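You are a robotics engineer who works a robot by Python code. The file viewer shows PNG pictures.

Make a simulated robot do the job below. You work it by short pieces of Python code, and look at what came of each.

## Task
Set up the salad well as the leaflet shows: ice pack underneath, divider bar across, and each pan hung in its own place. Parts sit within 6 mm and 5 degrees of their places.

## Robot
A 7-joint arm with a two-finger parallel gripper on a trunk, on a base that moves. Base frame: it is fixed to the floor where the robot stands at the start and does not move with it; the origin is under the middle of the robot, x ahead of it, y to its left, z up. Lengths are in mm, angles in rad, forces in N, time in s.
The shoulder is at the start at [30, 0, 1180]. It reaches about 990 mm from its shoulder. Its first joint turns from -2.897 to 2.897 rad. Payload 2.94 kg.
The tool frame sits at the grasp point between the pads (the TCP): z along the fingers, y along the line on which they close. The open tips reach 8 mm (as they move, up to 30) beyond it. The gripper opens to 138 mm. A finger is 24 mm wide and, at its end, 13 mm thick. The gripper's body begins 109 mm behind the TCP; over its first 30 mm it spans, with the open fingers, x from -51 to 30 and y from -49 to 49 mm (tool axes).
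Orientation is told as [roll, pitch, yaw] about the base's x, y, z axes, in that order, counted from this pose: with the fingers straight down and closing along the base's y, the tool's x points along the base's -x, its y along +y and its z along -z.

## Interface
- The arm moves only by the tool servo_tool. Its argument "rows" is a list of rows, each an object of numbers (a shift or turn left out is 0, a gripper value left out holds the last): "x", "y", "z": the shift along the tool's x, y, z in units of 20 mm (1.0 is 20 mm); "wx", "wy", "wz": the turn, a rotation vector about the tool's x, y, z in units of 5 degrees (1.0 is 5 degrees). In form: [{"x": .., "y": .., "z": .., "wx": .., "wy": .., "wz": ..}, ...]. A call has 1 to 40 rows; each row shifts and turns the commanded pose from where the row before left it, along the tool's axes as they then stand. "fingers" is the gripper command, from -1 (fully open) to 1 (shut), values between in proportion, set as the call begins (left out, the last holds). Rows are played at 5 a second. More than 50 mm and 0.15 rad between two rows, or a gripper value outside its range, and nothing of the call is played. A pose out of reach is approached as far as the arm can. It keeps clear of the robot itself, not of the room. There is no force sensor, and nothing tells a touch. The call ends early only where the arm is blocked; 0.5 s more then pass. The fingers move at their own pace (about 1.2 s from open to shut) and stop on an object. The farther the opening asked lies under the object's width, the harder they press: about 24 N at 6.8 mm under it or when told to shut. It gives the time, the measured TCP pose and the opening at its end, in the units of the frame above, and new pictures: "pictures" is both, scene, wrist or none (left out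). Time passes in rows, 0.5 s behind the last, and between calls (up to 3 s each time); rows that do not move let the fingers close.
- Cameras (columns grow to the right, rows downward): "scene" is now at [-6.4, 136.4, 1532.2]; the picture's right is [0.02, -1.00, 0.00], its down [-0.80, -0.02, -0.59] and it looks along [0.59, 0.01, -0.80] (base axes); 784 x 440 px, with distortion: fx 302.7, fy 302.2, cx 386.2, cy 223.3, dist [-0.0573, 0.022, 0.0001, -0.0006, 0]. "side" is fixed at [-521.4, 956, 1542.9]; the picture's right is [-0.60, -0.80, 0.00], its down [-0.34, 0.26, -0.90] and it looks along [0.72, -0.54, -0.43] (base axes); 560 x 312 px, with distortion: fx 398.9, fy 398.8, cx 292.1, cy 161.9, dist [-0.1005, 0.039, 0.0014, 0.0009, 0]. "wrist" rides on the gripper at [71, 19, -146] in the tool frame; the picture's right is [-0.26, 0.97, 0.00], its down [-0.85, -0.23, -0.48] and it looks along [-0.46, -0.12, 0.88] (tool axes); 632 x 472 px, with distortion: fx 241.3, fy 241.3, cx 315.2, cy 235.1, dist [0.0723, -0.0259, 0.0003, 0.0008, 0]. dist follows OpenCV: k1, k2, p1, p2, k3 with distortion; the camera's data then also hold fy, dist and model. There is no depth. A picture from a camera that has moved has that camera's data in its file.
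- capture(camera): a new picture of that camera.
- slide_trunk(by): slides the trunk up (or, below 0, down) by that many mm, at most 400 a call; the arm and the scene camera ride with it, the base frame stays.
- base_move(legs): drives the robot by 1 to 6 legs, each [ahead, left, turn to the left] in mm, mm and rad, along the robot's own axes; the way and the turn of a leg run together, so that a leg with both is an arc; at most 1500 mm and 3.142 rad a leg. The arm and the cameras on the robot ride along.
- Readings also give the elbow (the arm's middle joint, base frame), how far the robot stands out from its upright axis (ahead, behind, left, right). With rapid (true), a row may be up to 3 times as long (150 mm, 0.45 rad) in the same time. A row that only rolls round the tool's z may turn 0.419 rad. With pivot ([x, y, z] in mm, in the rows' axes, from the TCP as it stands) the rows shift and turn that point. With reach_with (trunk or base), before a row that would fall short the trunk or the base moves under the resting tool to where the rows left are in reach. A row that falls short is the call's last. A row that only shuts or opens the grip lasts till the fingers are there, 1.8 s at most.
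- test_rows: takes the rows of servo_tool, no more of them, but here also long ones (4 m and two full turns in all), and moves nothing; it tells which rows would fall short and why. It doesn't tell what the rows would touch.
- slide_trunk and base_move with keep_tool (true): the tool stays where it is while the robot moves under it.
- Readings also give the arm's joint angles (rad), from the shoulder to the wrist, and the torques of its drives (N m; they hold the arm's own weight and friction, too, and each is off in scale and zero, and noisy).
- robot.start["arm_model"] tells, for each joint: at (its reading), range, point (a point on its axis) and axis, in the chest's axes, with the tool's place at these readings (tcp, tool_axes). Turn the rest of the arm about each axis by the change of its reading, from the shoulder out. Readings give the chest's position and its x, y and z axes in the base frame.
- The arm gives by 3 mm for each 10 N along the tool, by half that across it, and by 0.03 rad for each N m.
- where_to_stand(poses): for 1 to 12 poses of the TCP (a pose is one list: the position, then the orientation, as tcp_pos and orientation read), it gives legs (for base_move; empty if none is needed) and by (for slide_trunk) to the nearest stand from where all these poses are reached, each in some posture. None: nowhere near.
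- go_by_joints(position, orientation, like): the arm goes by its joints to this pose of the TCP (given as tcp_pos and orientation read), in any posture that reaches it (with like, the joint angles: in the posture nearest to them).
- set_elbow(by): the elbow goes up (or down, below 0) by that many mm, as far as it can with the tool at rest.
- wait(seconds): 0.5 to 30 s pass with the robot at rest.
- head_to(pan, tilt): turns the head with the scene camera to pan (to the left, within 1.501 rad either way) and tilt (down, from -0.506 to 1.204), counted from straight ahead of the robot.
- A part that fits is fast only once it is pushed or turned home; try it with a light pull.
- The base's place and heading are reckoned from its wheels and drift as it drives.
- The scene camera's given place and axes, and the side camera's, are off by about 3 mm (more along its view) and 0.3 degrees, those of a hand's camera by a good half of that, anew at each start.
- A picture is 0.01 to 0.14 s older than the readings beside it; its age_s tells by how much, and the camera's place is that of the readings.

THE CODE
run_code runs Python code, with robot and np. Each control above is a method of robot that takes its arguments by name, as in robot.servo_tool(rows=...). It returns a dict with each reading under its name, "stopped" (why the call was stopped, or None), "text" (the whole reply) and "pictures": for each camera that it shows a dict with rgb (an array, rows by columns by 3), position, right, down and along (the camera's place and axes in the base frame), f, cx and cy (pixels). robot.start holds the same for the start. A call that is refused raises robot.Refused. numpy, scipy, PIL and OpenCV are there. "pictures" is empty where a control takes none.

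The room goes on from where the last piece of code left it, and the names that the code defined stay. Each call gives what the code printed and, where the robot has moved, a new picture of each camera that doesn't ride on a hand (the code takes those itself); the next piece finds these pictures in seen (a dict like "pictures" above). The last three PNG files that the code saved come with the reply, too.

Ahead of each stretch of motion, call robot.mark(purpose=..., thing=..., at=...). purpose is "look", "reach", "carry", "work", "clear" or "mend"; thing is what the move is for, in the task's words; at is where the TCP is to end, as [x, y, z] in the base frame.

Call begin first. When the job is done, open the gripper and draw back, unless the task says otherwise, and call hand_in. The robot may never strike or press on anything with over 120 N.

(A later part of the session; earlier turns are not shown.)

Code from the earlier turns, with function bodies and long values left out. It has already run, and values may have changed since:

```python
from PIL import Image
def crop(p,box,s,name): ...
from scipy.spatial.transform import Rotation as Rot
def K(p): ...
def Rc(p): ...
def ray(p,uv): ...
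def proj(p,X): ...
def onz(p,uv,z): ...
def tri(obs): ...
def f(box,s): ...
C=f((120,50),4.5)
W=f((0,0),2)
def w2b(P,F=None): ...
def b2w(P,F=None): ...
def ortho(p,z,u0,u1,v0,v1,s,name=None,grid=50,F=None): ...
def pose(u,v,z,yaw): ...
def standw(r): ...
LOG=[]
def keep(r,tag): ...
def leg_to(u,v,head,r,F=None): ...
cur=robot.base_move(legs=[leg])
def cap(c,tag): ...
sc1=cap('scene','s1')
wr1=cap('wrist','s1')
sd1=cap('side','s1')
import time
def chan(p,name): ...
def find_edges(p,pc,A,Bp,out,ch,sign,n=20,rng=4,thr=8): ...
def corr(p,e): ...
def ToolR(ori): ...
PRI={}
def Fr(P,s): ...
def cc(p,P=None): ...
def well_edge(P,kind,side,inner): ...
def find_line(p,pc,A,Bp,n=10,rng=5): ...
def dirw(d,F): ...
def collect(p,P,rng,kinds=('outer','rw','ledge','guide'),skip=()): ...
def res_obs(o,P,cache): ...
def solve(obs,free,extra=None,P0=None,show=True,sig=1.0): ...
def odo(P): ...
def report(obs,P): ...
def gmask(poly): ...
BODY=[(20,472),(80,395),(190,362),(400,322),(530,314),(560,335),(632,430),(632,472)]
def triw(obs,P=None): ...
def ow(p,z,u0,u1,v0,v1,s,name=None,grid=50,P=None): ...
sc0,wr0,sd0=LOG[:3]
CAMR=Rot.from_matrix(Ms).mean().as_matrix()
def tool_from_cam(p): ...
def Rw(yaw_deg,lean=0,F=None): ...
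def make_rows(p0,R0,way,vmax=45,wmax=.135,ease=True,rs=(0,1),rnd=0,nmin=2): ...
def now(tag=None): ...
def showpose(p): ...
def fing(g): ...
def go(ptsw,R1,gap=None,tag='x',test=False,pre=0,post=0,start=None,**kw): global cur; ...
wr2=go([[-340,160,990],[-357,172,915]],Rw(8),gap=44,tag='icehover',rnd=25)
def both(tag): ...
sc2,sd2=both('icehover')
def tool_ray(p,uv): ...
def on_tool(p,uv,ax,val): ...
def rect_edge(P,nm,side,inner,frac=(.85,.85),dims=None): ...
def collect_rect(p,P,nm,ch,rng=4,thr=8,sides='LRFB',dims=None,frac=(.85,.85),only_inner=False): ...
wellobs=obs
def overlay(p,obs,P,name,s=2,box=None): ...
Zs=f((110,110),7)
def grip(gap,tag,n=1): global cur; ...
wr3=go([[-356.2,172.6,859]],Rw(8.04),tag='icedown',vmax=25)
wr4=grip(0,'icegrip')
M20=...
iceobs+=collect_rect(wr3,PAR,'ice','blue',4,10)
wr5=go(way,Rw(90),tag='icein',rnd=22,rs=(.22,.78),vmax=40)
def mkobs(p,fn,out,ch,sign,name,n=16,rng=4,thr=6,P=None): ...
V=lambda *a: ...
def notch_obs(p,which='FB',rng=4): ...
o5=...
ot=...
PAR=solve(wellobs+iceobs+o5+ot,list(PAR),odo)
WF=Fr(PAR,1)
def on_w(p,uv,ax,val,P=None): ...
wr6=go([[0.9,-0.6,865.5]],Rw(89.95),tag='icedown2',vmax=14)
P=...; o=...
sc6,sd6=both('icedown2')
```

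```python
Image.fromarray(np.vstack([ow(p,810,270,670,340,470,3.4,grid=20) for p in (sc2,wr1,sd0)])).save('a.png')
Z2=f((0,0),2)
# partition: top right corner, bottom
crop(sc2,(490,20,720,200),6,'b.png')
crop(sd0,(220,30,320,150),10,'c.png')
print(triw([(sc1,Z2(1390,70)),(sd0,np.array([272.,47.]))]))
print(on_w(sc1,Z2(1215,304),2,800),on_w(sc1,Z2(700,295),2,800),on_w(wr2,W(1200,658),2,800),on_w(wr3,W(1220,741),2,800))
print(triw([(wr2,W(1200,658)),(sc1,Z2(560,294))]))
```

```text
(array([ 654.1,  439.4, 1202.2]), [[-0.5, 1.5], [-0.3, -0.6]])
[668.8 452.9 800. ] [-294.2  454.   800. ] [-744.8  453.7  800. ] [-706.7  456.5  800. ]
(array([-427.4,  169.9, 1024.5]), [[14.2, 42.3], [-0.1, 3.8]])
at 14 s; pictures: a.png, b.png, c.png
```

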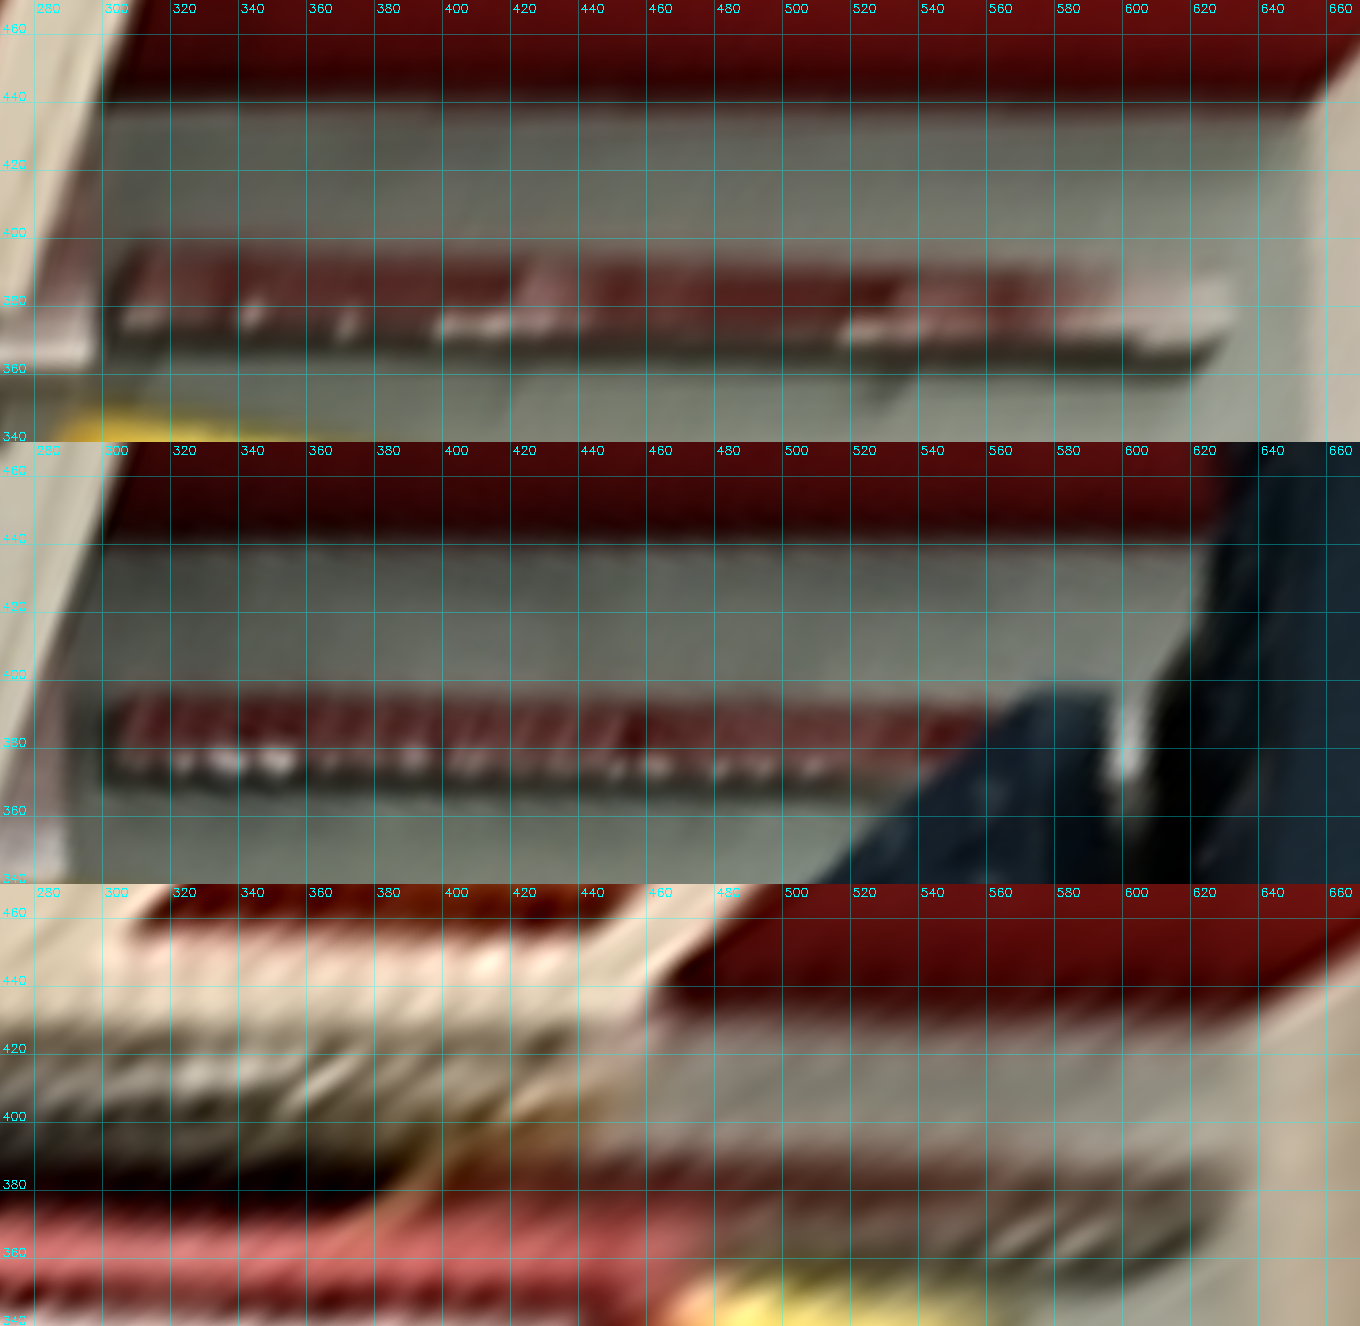

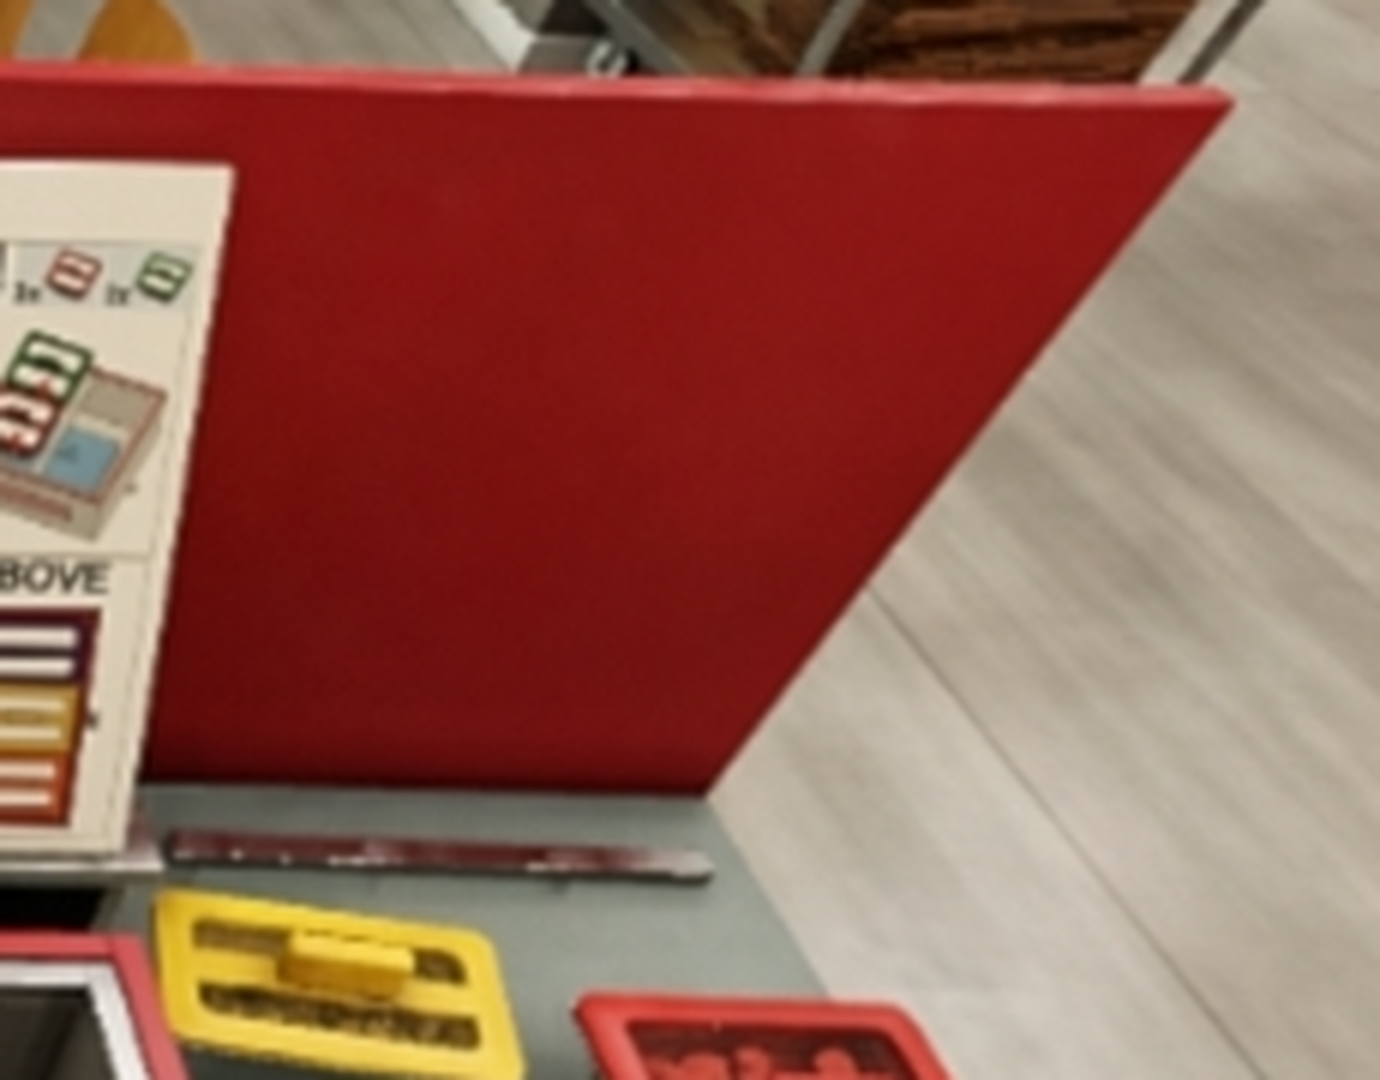

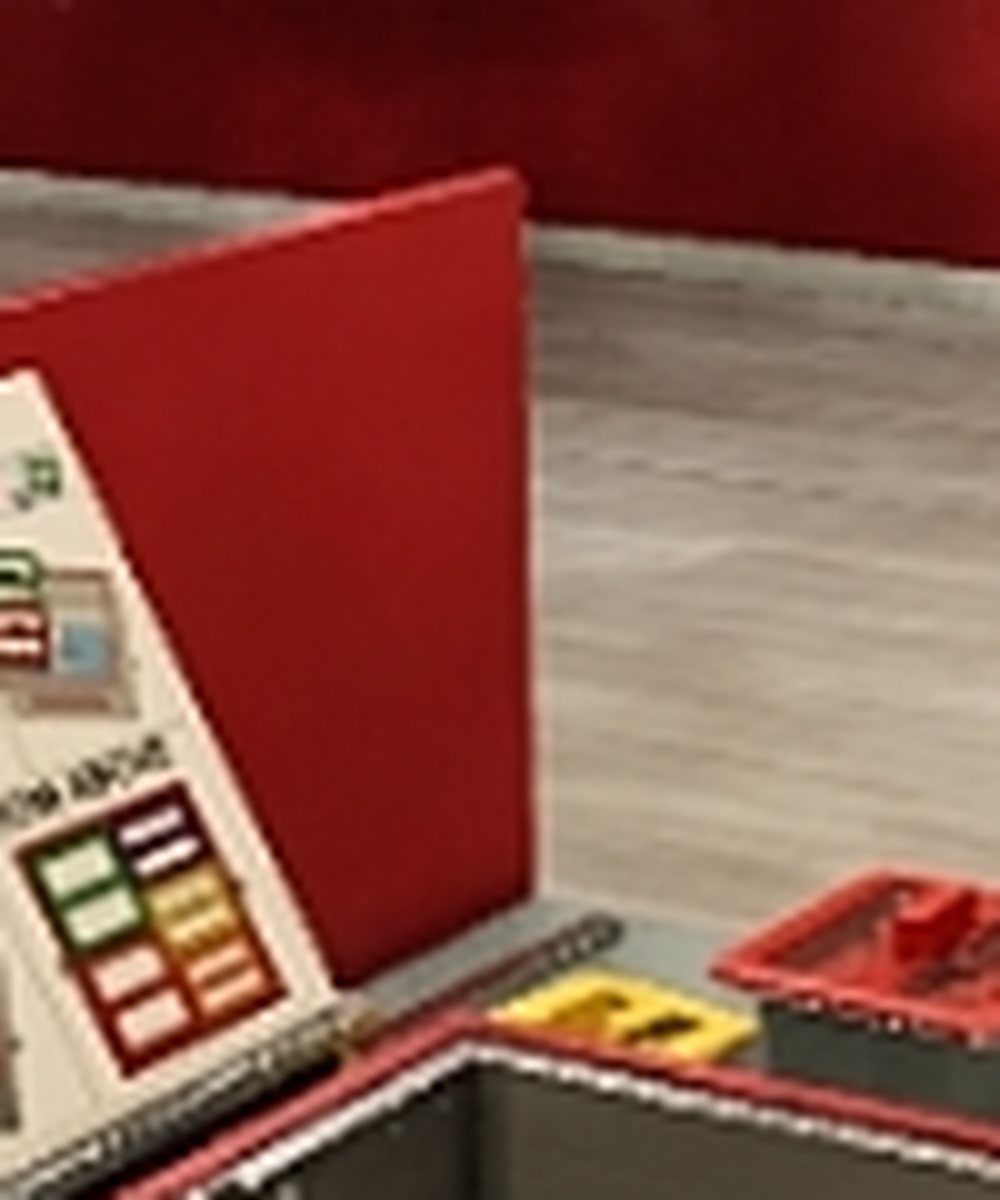

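```python
def posew(u,v,z,R):
    e=Rot.from_matrix(R@np.diag([-1.,1,-1])).as_euler('xyz'); return [float(a) for a in np.r_[w2b([u,v,z]),e]]
def standw(r):
    if not r.get('legs'): return r['text'].replace('\n',' ')
    x,y,h=cur['robot x, y, heading']
    for a,l,tt in r['legs']:
        x+=a*np.cos(h)-l*np.sin(h); y+=a*np.sin(h)+l*np.cos(h); h+=tt
    return b2w([x,y,0]).round()[:2],round(np.degrees(h-WF['th'])),r['by']
for lean in (0,4,6,8,10,12,15,20):
    tz=np.array([0,np.sin(np.radians(lean)),-np.cos(np.radians(lean))]); t=V(468,382,804)-30*tz
    print(lean,standw(robot.where_to_stand(poses=[posew(*t,Rw(90,lean))])))
for v in (310,330,350,370):
    print('probe',v,standw(robot.where_to_stand(poses=[posew(0,v,1000,Rw(90))])),standw(robot.where_to_stand(poses=[posew(290,v,900,Rw(90))])))
print('leg',on_w(sc0,[492,297.],2,0),triw([(sc0,[492,297.]),(sd0,[364.5,275.])]))
print('edge',on_w(sc1,Z2(700,669),2,800),on_w(sc2,[722,339.],2,800),on_w(wr1,W(400,150),2,800))
crop(sd1,(280,120,480,312),6,'a.png')
crop(sc1,(420,0,600,190),6,'b.png')
```

```text
0 (array([962., 104.]), 0, 0.0)
4 (array([962., 104.]), 0, 0.0)
6 (array([962., 104.]), 0, 0.0)
8 (array([961.,  29.]), 0, 0.0)
10 (array([961.,  29.]), 0, 0.0)
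12 (array([961.,  29.]), 0, 0.0)
15 (array([ 284., -342.]), 0, -100.0)
20 (array([ 284., -342.]), 0, -100.0)
probe 310 (array([ -9., 785.]), 0, 0.0) (array([ 209., -341.]), 0, -100.0)
probe 330 (array([ -9., 785.]), 0, 0.0) (array([ 209., -341.]), 0, -100.0)
probe 350 (array([ -9., 785.]), 0, 0.0) (array([ 209., -341.]), 0, -100.0)
probe 370 (array([ -9., 785.]), 0, 0.0) (array([ -9., 785.]), 0, 0.0)
leg [ 608.4 -180.4    0. ] (array([ 609.6, -182.8,   -2.1]), [[0.3, 0.5], [-0.5, -0.2]])
edge [-238.  -218.7  800. ] [ 658.7 -225.   800. ] [ 182.5 -229.1  800. ]
at 14 s; pictures: scene, side, a.png, b.png
```

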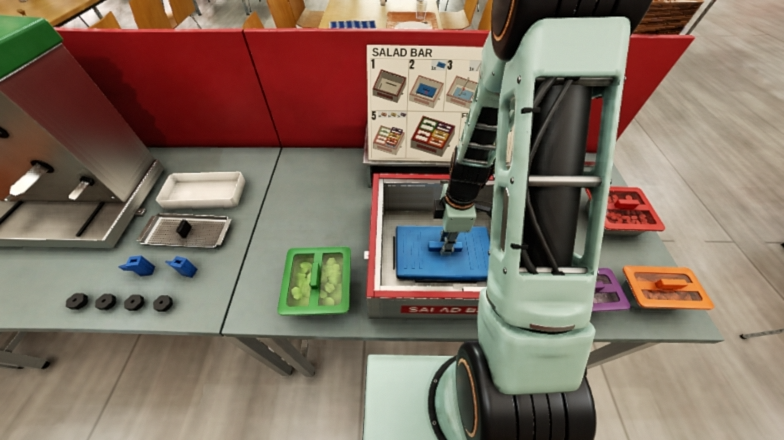

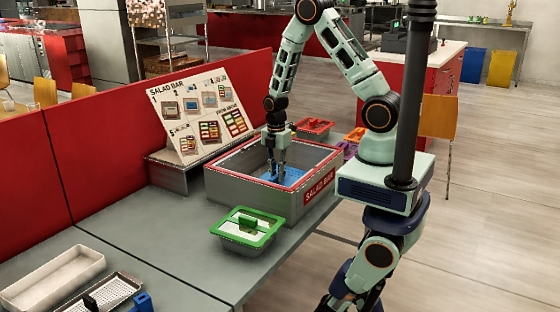

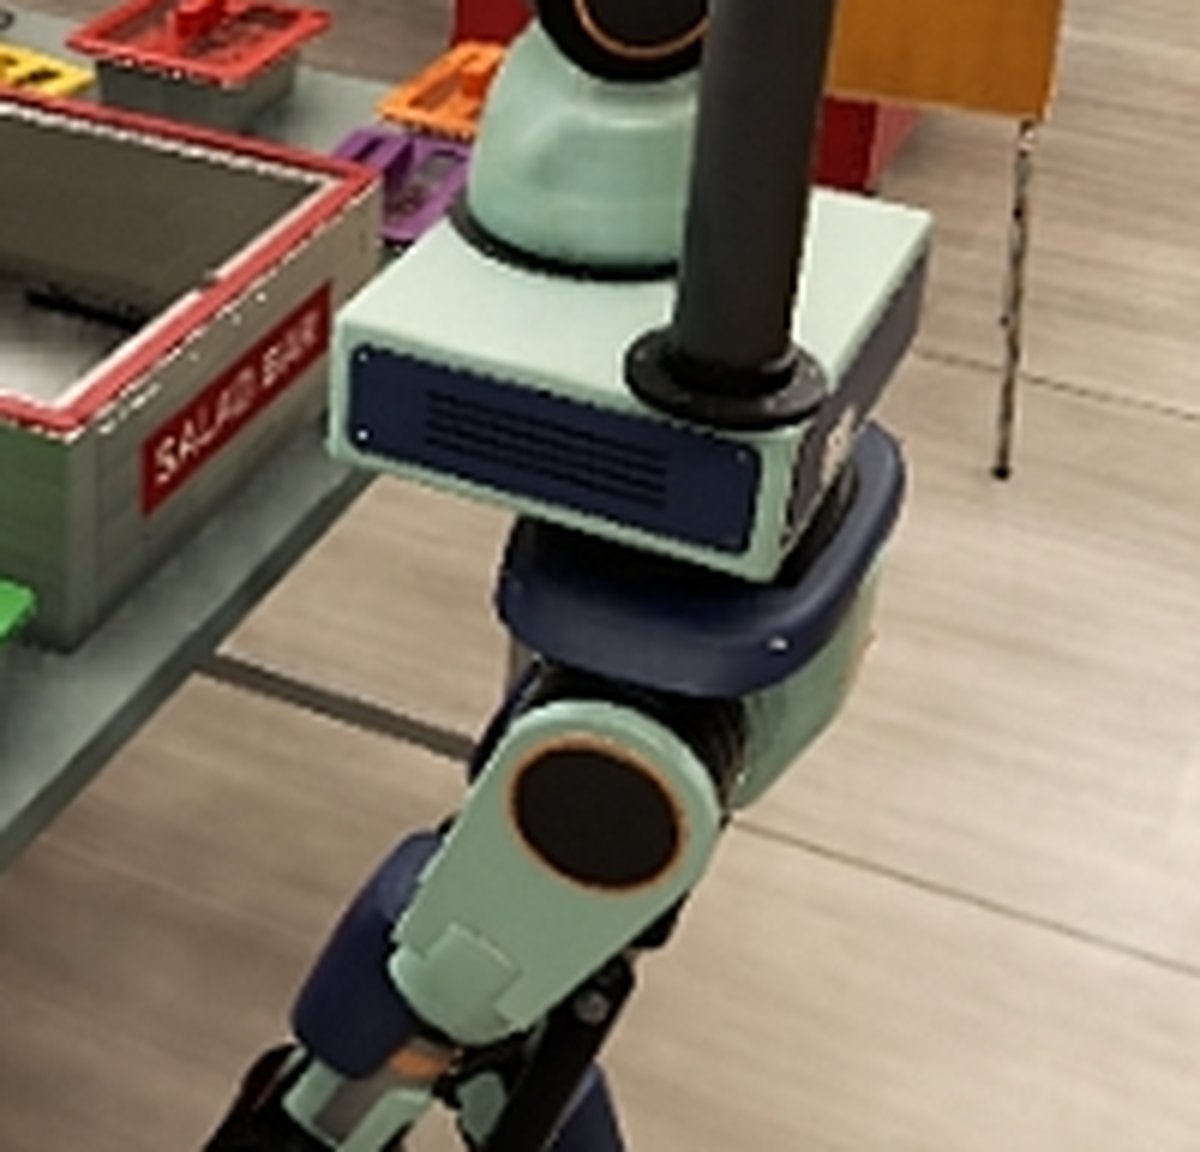

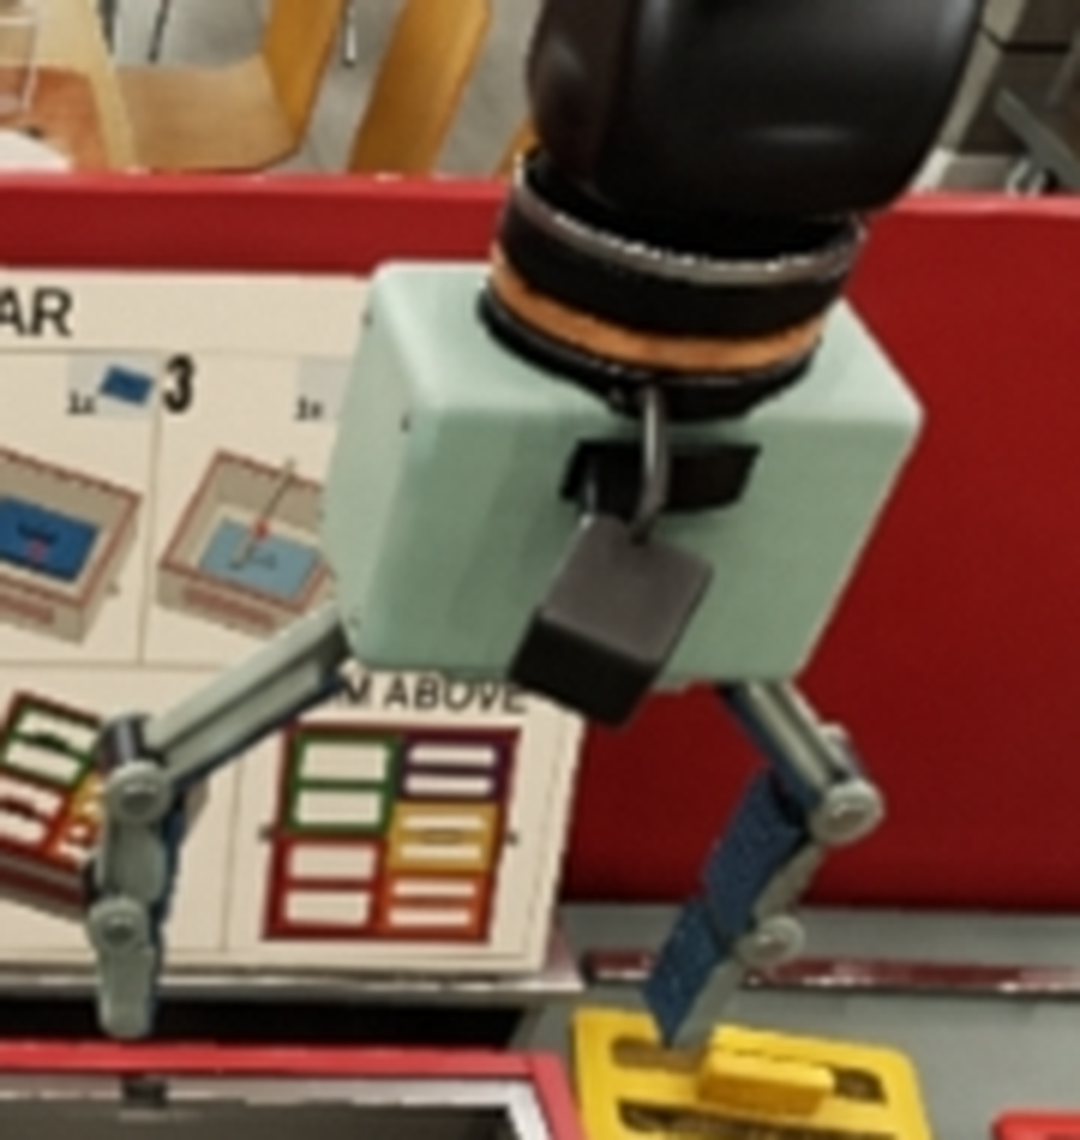

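```python
bw=b2w(list(cur['robot x, y, heading'][:2])+[0]); print(bw)
def bar_tcp(lean,c=(468,382,803)):
    tz=np.array([0,np.sin(np.radians(lean)),-np.cos(np.radians(lean))]); return V(*c)-30*tz
p0,R0,_=now()
for su,sv in ((315,-352),(300,-360)):
  for lean in (2,4,6,8):
    t=bar_tcp(lean)-V(su-bw[0],sv-bw[1],0)
    rows,tr=make_rows(p0,R0,([w2b([0,0,1000]),w2b(t+V(0,-15,110)),w2b(t)],Rw(90,lean)))
    print(su,sv,lean,len(rows),robot.test_rows(rows=rows)['text'])
Zg=f((420,0),6)
t,T=tool_from_cam(wr1)
def sc_tool(uv,ax,val):
    pc=cc(sc1); o=(pc['position']-t)@T; d=ray(pc,uv)@T; return (o+d*(val-o[ax])/d[ax]).round(1)
print(sc_tool(Zg(922,412),0,28),sc_tool(Zg(405,410),0,28),sc_tool(Zg(805,675),0,28),sc_tool(Zg(355,660),0,28),sc_tool(Zg(985,10),0,0),sc_tool(Zg(528,70),0,0))
```

```text
[ -16.77491911 -414.85717504    0.        ]
315 -352 2 15 every row is in reach
315 -352 4 15 every row is in reach
315 -352 6 15 every row is in reach
315 -352 8 15 every row is in reach
300 -360 2 16 would fall short: row 15 (row 15: the arm is stretched; short by 26.0 mm and 0.0 rad; no clear posture reaches the last pose from here; it does with the base 100.0 mm ahead and 0.0 to the left; it does with the tool turned by [0.105, -0.244, 0.0] rad about the base axes; with reach_with the robot looks for a place from which the rows are in reach)
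300 -360 4 16 every row is in reach
300 -360 6 16 every row is in reach
300 -360 8 16 every row is in reach
[  28.   -46.9 -171.4] [  28.    49.1 -168.8] [  28.   -49.2 -115.9] [  28.    45.8 -116.5] [   0.   -40.7 -226.4] [   0.    34.3 -215.7]
at 14 s; pictures: scene, side
```

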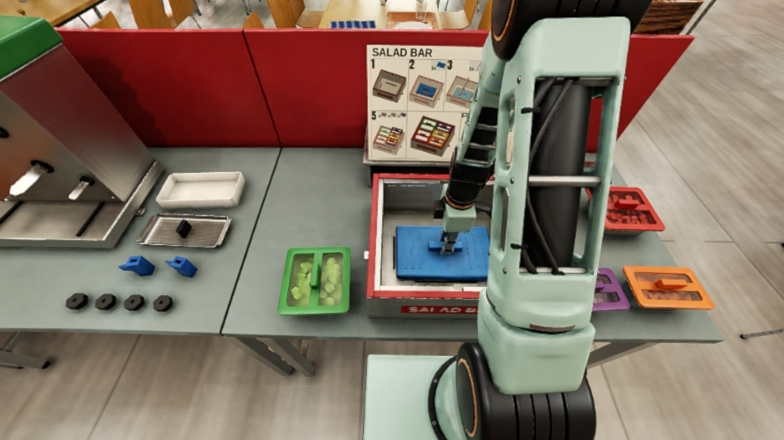

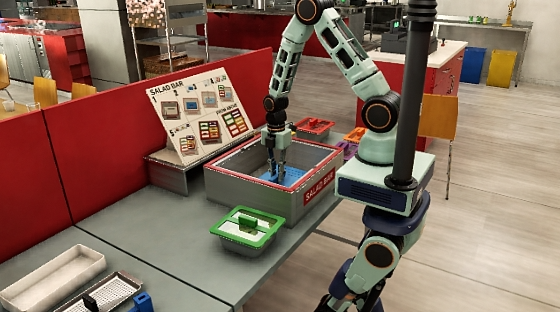

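```python
robot.mark(purpose='clear',thing='ice pack',at=w2b([40,110,1020]).round(1).tolist())
p0,R0,_=now()
rows,tr=make_rows(p0+V(0,0,-6)+V(0,0,5),R0,([w2b([1,0,960]),w2b([40,110,1020])],Rw(90,2)),rnd=20,rs=(.3,1))
rows=[{'z':-3/20},{'z':-2/20},{'z':0.}]+rows
cur=robot.servo_tool(rows=rows,fingers=fing(36)); print(cur['text'])
wr7=now('iceup')[2]; showpose(wr7)
sc7,sd7=both('iceup')
crop(wr7,(0,0,632,472),2,'a.png'); crop(sc7,(330,120,580,330),5,'b.png')
```

```text
time_s: 16.0
tcp_pos: [681.7, 215.3, 1019.6]
orientation: [-0.034, 0.002, 1.961]
finger_gap: 35.6
joint angles: [-0.031, 0.48, -0.173, 1.777, 0.11, 0.859, -1.768]
joint torques: [0.0, -16.21, -0.85, -6.7, -0.01, -0.1, -0.11]
elbow: [384.9, 153.1, 1485.5]
joints allow a turn about the tool's z of: [5.585, -2.094]
trunk travel left (down, up): [-400.0, 54.0]
robot x, y, heading: [174.7, 67.3, 0.383]
stands out: [569.0, 283.0, 283.0, 283.0]
chest position: [175.0, 66.1, 1179.6]
chest axes: [[0.9276, 0.3735, -0.0001], [-0.3735, 0.9276, 0.0001], [0.0001, -0.0001, 1.0]]
head pan, tilt: [0.019, 0.935]
tcp(w) [  39.05  108.17 1020.03] rpy(w) [-1.92 -0.03 89.9 ] | read [  39.   110.4 1019.6]
at 16 s; pictures: scene, side, a.png, b.png
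```

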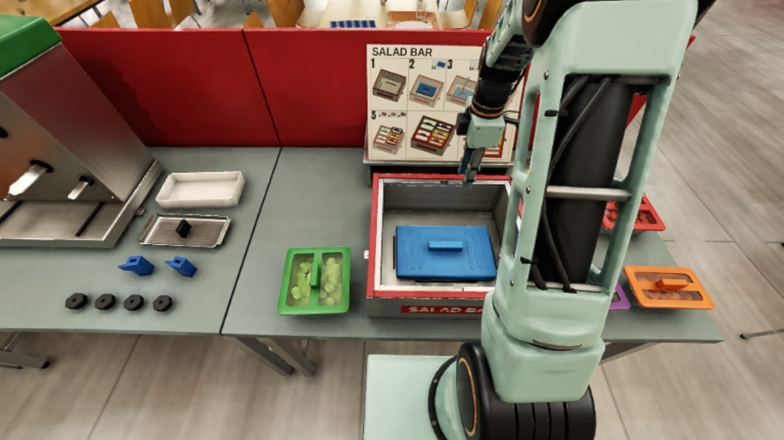

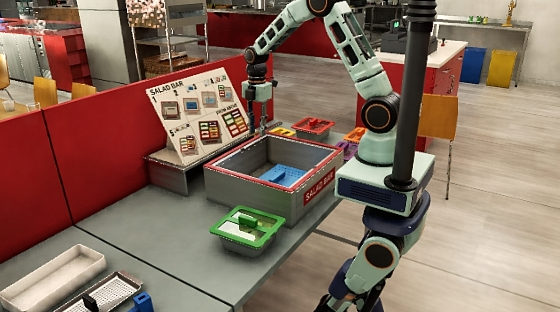

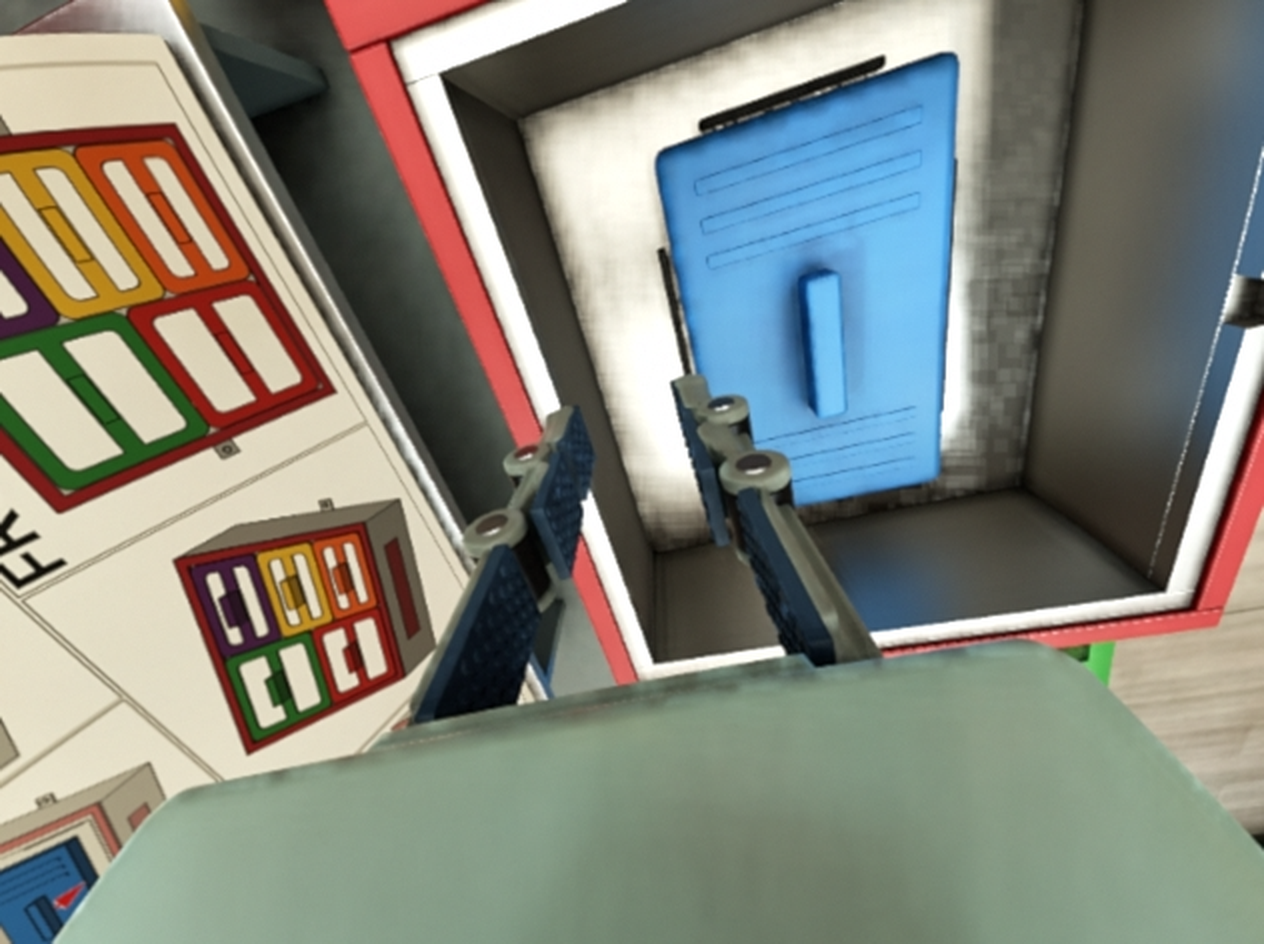

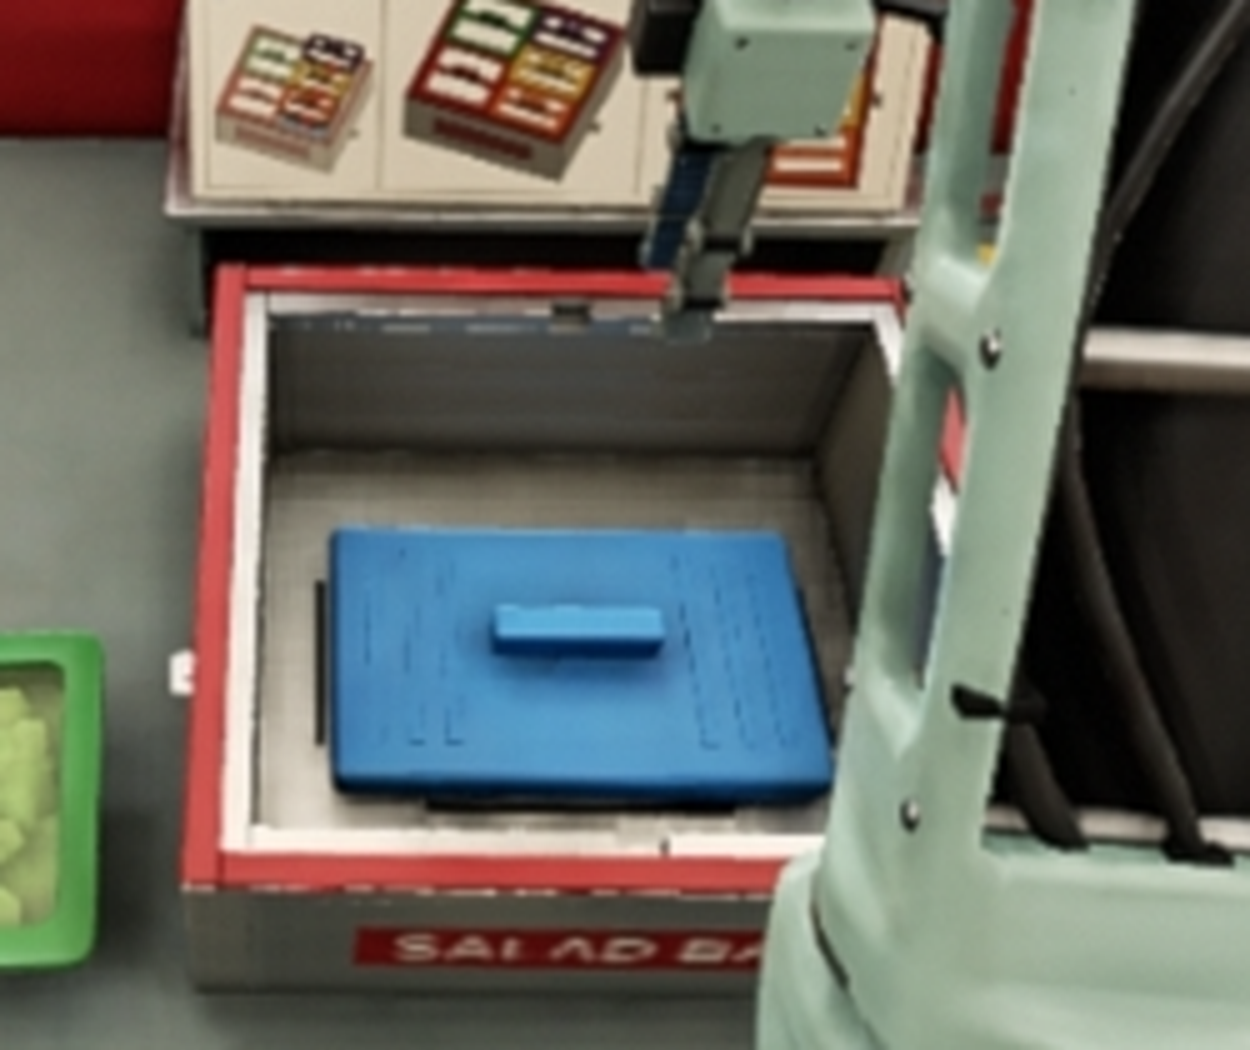

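```python
M36=gmask([BODY,[(333,185),(358,185),(380,200),(402,235),(446,332),(385,335),(345,275),(333,215)],[(272,203),(292,200),(301,230),(290,290),(265,355),(198,365),(228,262),(248,222)]])
wr7['mask']=M36; PAR['zt']=800.
o7=collect(wr7,PAR,3,kinds=('outer','rw','ledge'))+notch_obs(wr7,'F')
PAR.update(ice2_u=0,ice2_v=0,ice2_r=90,ice2_z=838)
oi2=collect_rect(wr7,PAR,'ice2','blue',4,10,dims='ice')+collect_rect(sc7,PAR,'ice2','blue',4,10,dims='ice')+collect_rect(wr6,PAR,'ice2','blue',4,10,dims='ice')
ALL=wellobs+iceobs+o5+o7+oi2
PAR=solve(ALL,[k for k in PAR if k!='zt'],odo); report(o5+o7+oi2,PAR)
WF=Fr(PAR,1)
overlay(wr7,o7+oi2,PAR,'a.png')
ow(wr7,PAR['zf']+1,-200,200,-190,190,3,'b.png',grid=20)
```

```text
zr=937.33(2.10) Au=194.38(0.40) Av=179.29(0.34) au=179.61(0.39) av=165.11(0.37) dl=5.81(0.27) bu=167.92(0.30) bv=152.23(0.32) gu=135.93(0.31) gv=85.12(0.29) zg=814.47(2.28) tr=1.88(0.96) o0x=564.61(0.34) o0y=207.56(0.29) t0=22.35(0.10) o1x=564.62(0.21) o1y=209.28(0.19) t1=22.32(0.07) b_red=0.32(0.16) b_gb=-0.04(0.17) b_lum=-0.48(0.14) scene0=2.26(1.30) scene1=4.34(1.72) scene2=-0.55(1.78) scene3=-0.34(0.10) scene4=0.06(0.08) scene5=-0.08(0.08) wrist0=0.19(0.31) wrist1=1.02(1.02) wrist2=0.63(1.80) wrist3=0.01(0.05) wrist4=0.11(0.04) wrist5=-0.12(0.06) side0=0.16(2.66) side1=-0.43(2.61) side2=1.46(3.28) side3=-0.20(0.12) side4=0.11(0.11) side5=0.06(0.11) ice_u=-355.67(0.31) ice_v=172.92(0.51) ice_r=7.97(0.13) ice_z=823.92(2.18) ice_a=78.47(0.27) ice_b=128.04(0.37) ice_t=19.39(1.28) b_blue=-0.04(0.13) nw=10.69(0.12) zf=808.09(2.24) ice2_u=0.22(0.26) ice2_v=-0.67(0.17) ice2_r=90.18(0.13) ice2_z=836.77(2.20) cost 84.88209431491512

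 wrist icein: outerF[4] 0.20/0.04 outerB[7] -0.09/0.09 ledgeF[8] -0.12/0.06 ledgeB[9] 0.34/0.05 notch-1-1[6] 0.14/0.04 notch-11[6] -0.04/0.04 notch11[6] -0.01/0.14 floor-1[19] 0.25/0.30 floor1[20] -0.31/0.14 
 wrist iceup: outerL[4] -0.30/0.10 outerF[5] -2.01/0.02 outerB[15] -0.14/0.18 rwL[9] -1.33/0.05 rwB[18] -0.02/0.13 ledgeL[17] -0.11/0.13 ledgeR[5] -0.26/0.07 ledgeF[11] -2.50/0.15 ledgeB[19] 0.11/0.11 notch-1-1[4] -0.27/0.01 ice2L[24] -0.32/0.33 ice2R[12] 0.08/0.18 ice2F[24] -1.22/0.26 ice2B[13] 0.24/0.07 
 scene iceup: ice2L[24] 1.67/0.78 ice2R[24] 0.41/0.07 ice2F[24] 0.05/0.18 ice2B[24] 0.07/0.10 
 wrist icedown2: ice2L[23] 0.21/0.30 ice2R[16] -0.12/0.11 ice2F[9] 0.04/0.28 ice2B[14] -0.20/0.09
at 16 s; pictures: a.png, b.png
```

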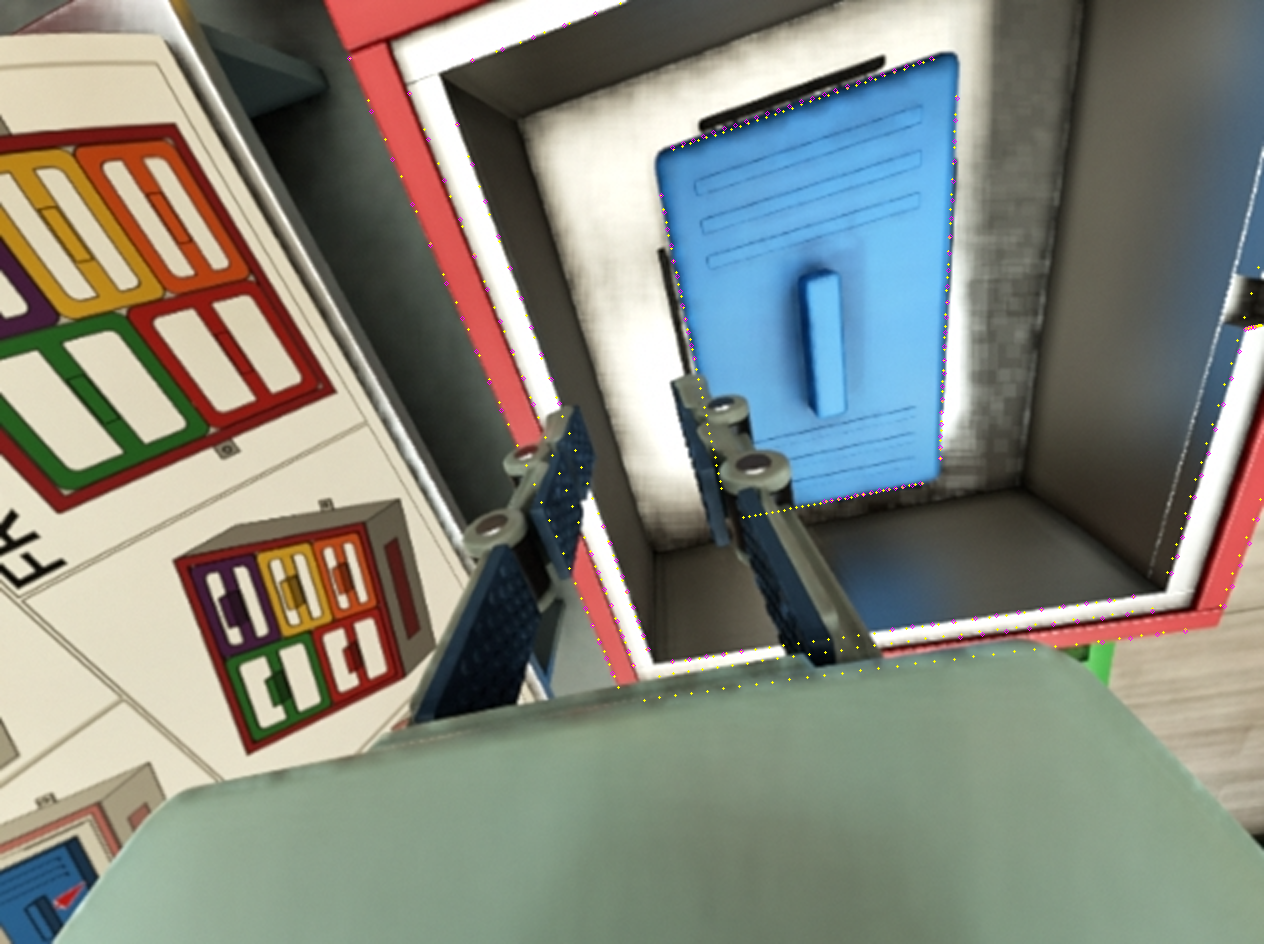

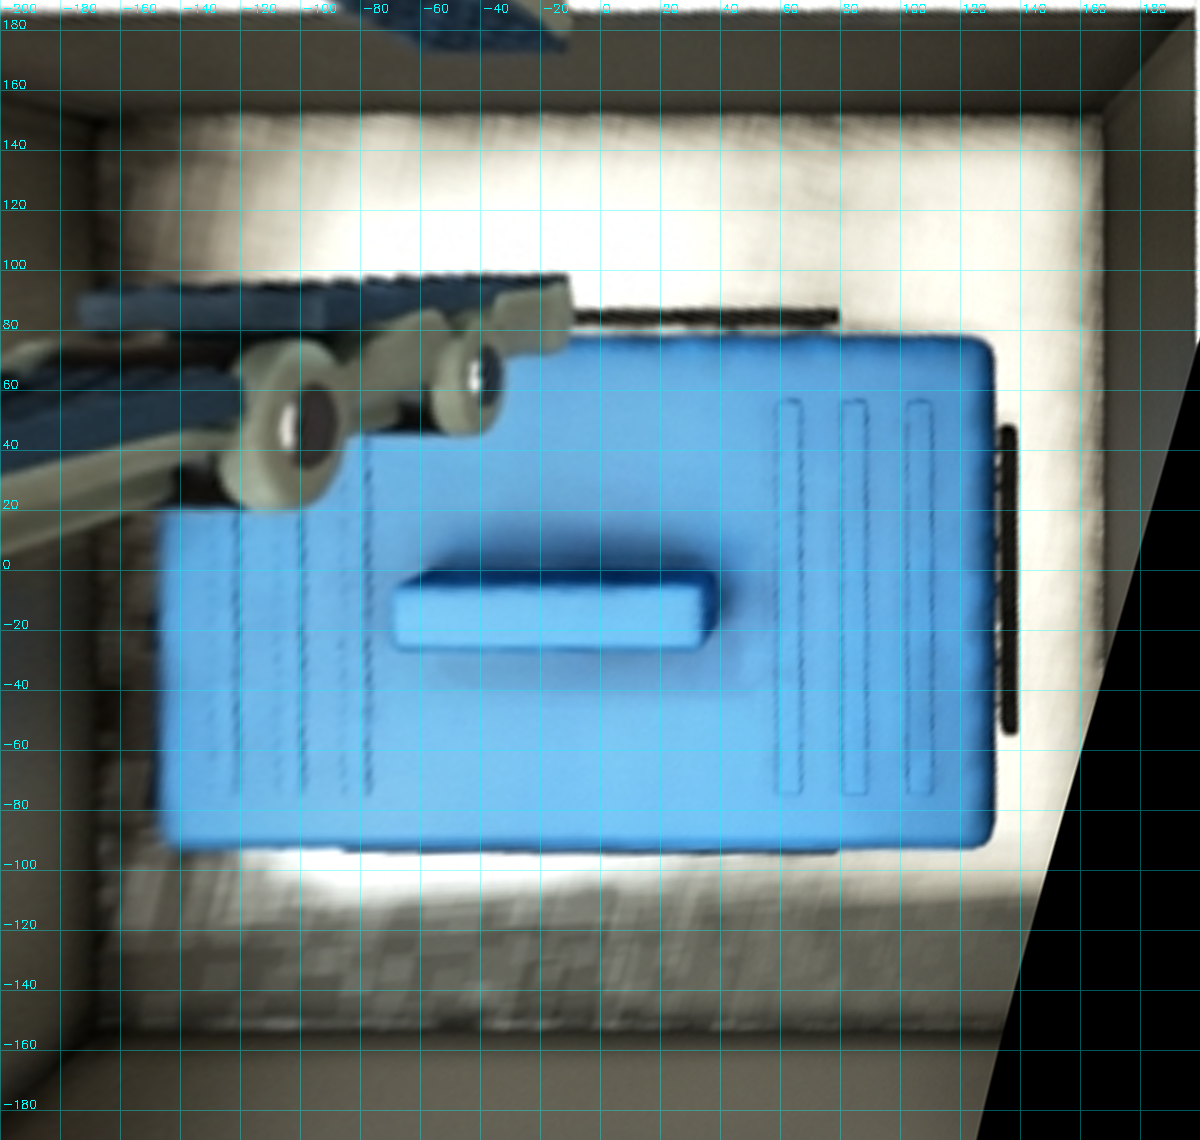

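```python
for i,p in enumerate(LOG):
    p['id']=i
    if p['cam']=='scene': print(i,p['tag'],p['position'],p['along'],p['right'])
for p in LOG:
    if p['cam']=='wrist':
        T=ToolR(p['ori']); print(p['id'],p['tag'],((p['position']-p['tcp'])@T).round(2),np.degrees(Rot.from_matrix((Rc(p)@T).T@CAMR).as_rotvec()).round(2),p['age_s'])
def cc(p,P=None):
    P=P or PAR; e=np.array([P[f"{p['cam']}{i}"] for i in range(6)])
    k=f"n{p.get('id')}_"
    if k+'0' in P: e=e+np.array([P[k+str(i)] for i in range(6)])
    return corr(p,e)
def addn(p,sp=.6,sa=.1):
    if 'id' not in p: p['id']=[i for i,q in enumerate(LOG) if q is p][0]
    ks=[f"n{p['id']}_{i}" for i in range(6)]
    for i,k in enumerate(ks): PAR.setdefault(k,0.); PRI[k]=(0,sp if i<3 else sa)
    return ks
for p in {id(o['p']):o['p'] for o in ALL}.values():
    if p['cam']=='wrist': addn(p)
t0=time.time()
PAR=solve(ALL,[k for k in PAR if k!='zt'],odo); report(o5+o7+oi2,PAR); print(time.time()-t0)
```

```text
0 start [  -6.4  136.4 1532.2] [ 0.594   0.0115 -0.8044] [ 0.0194 -0.9998  0.    ]
3 s1 [ 117.5  190.8 1532.2] [ 0.5467  0.2322 -0.8045] [ 0.391  -0.9204  0.0001]
7 icehover [ 117.7  190.8 1532.3] [ 0.5467  0.2326 -0.8043] [ 0.3915 -0.9202 -0.0001]
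11 icegrip [ 117.9  190.8 1532.3] [ 0.5467  0.2326 -0.8044] [ 0.3914 -0.9202 -0.0001]
14 icein [ 118.6  191.2 1533.2] [ 0.5462  0.2324 -0.8048] [ 0.3915 -0.9202  0.    ]
17 icedown2 [ 116.8  190.5 1533.6] [ 0.5473  0.2328 -0.8039] [ 0.3915 -0.9202  0.    ]
20 iceup [ 117.9  190.8 1532.4] [ 0.5466  0.2326 -0.8044] [ 0.3914 -0.9202 -0.0001]
1 start [  70.45   17.95 -146.75] [ 0.08 -0.07  0.05] 0.09
4 s1 [  71.37   18.66 -145.75] [-0.08  0.07 -0.05] 0.064
6 icehover [  70.29   19.69 -146.03] [-0.08 -0.06  0.02] 0.077
9 icedown [  71.03   18.66 -147.01] [-0.17  0.03 -0.04] 0.075
10 icegrip [  71.01   19.03 -147.  ] [-0.05  0.02 -0.02] 0.091
13 icein [  70.7    18.18 -145.72] [-0.06  0.04  0.11] 0.085
16 icedown2 [  70.85   18.57 -148.22] [-0.05  0.01  0.11] 0.084
19 iceup [  71.24   20.75 -146.55] [-0.03 -0.14  0.13] 0.065
zr=938.51(2.24) Au=194.17(0.53) Av=179.26(0.51) au=179.66(0.51) av=165.10(0.51) dl=5.69(0.28) bu=167.10(0.47) bv=152.04(0.47) gu=135.82(0.37) gv=85.08(0.32) zg=815.98(2.41) tr=1.53(0.99) o0x=564.19(0.74) o0y=208.04(0.63) t0=22.34(0.13) o1x=564.98(0.52) o1y=209.04(0.53) t1=22.30(0.10) b_red=0.37(0.17) b_gb=-0.04(0.18) b_lum=-0.28(0.16) scene0=2.64(1.49) scene1=3.83(1.77) scene2=-1.61(2.12) scene3=-0.33(0.11) scene4=0.04(0.09) scene5=-0.17(0.10) wrist0=-0.29(0.58) wrist1=1.08(1.10) wrist2=-0.09(2.01) wrist3=-0.02(0.07) wrist4=0.08(0.07) wrist5=-0.05(0.10) side0=0.33(2.67) side1=-0.45(2.63) side2=0.85(3.68) side3=-0.16(0.12) side4=0.10(0.11) side5=0.01(0.12) ice_u=-355.66(0.55) ice_v=172.54(0.80) ice_r=8.02(0.13) ice_z=824.29(2.33) ice_a=78.47(0.33) ice_b=128.19(0.47) ice_t=18.15(1.47) b_blue=0.03(0.15) nw=10.74(0.13) zf=809.62(2.36) ice2_u=0.38(0.32) ice2_v=-0.17(0.32) ice2_r=90.05(0.14) ice2_z=836.88(2.36) n1_0=0.44(0.53) n1_1=-0.04(0.54) n1_2=-0.39(0.51) n1_3=0.06(0.07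) n1_4=0.09(0.07) n1_5=0.01(0.08) n4_0=-0.08(0.53) n4_1=0.12(0.53) n4_2=-0.39(0.45) n4_3=-0.06(0.07) n4_4=0.02(0.07) n4_5=0.02(0.07) n6_0=-0.49(0.48) n6_1=0.17(0.49) n6_2=-0.13(0.44) n6_3=-0.02(0.08) n6_4=-0.06(0.09) n6_5=-0.02(0.09) n9_0=0.10(0.47) n9_1=0.07(0.48) n9_2=0.27(0.44) n9_3=-0.00(0.08) n9_4=0.01(0.09) n9_5=0.00(0.09) n13_0=0.08(0.46) n13_1=0.30(0.42) n13_2=-0.43(0.41) n13_3=-0.00(0.08) n13_4=0.03(0.07) n13_5=-0.01(0.06) n19_0=0.04(0.47) n19_1=-0.18(0.46) n19_2=0.88(0.38) n19_3=-0.03(0.07) n19_4=-0.04(0.07) n19_5=-0.02(0.07) n16_0=-0.14(0.47) n16_1=-0.31(0.47) n16_2=0.17(0.45) n16_3=0.05(0.08) n16_4=-0.02(0.09) n16_5=-0.00(0.09) cost 51.21111416973483

 wrist icein: outerF[4] 0.03/0.04 outerB[7] -0.16/0.03 ledgeF[8] -0.10/0.06 ledgeB[9] 0.36/0.18 notch-1-1[6] -0.07/0.03 notch-11[6] 0.09/0.04 notch11[6] -0.00/0.14 floor-1[19] 0.23/0.32 floor1[20] -0.30/0.14 
 wrist iceup: outerL[4] 0.21/0.10 outerF[5] 0.10/0.08 outerB[15] -0.05/0.09 rwL[9] -0.73/0.03 rwB[18] -0.05/0.04 ledgeL[17] 0.18/0.12 ledgeR[5] -0.00/0.03 ledgeF[11] -0.31/0.10 ledgeB[19] -0.00/0.05 notch-1-1[4] -0.08/0.01 ice2L[24] -0.05/0.24 ice2R[12] -0.06/0.13 ice2F[24] -0.02/0.28 ice2B[13] 0.03/0.05 
 scene iceup: ice2L[24] 1.61/0.54 ice2R[24] 0.42/0.09 ice2F[24] 0.09/0.16 ice2B[24] 0.07/0.04 
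 wrist icedown2: ice2L[23] -0.06/0.20 ice2R[16] -0.12/0.07 ice2F[9] -0.10/0.30 ice2B[14] -0.08/0.08 
45.41600489616394
at 16 s; pictures: none, as the robot has not moved
```

```python
WF=Fr(PAR,1)
leg=leg_to(305,-352,WF['th'],cur); print(leg)
robot.mark(purpose='reach',thing='divider bar',at=w2b(bar_tcp(6)).round(1).tolist())
cur=robot.base_move(legs=[leg]); print(cur['text'])
print(b2w(list(cur['robot x, y, heading'][:2])+[0]))
STAND=2
PAR.update(o2x=PAR['o1x'],o2y=PAR['o1y'],t2=PAR['t1'])
wr8=now('s2')[2]; showpose(wr8)
sc8,sd8=both('s2')
crop(wr8,(0,0,632,472),2,'a.png'); crop(sc8,(0,0,784,440),2,'b.png')
```

```text
[63.8737832446228, -321.75892288716994, 0.006219117839098454]
time_s: 19.4
tcp_pos: [862.8, -63.7, 1018.8]
orientation: [-0.036, 0.001, 1.963]
finger_gap: 35.6
joint angles: [-0.033, 0.48, -0.173, 1.778, 0.11, 0.855, -1.768]
joint torques: [-0.55, -15.84, -1.4, -6.59, -0.15, -0.12, -0.05]
elbow: [567.7, -126.7, 1482.4]
trunk travel left (down, up): [-400.0, 54.0]
robot x, y, heading: [353.5, -218.0, 0.388]
stands out: [569.0, 283.0, 283.0, 283.0]
chest position: [357.0, -213.2, 1179.8]
chest axes: [[0.9265, 0.3764, 0.0003], [-0.3764, 0.9265, -0.0002], [-0.0003, 0.0001, 1.0]]
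head pan, tilt: [0.019, 0.935]
[ 314.85423795 -357.70773965    0.        ]
tcp(w) [ 365.13  172.22 1020.26] rpy(w) [-2.04 -0.01 90.1 ] | read [ 365.4  172.1 1018.8]
at 19 s; pictures: scene, side, a.png, b.png
```

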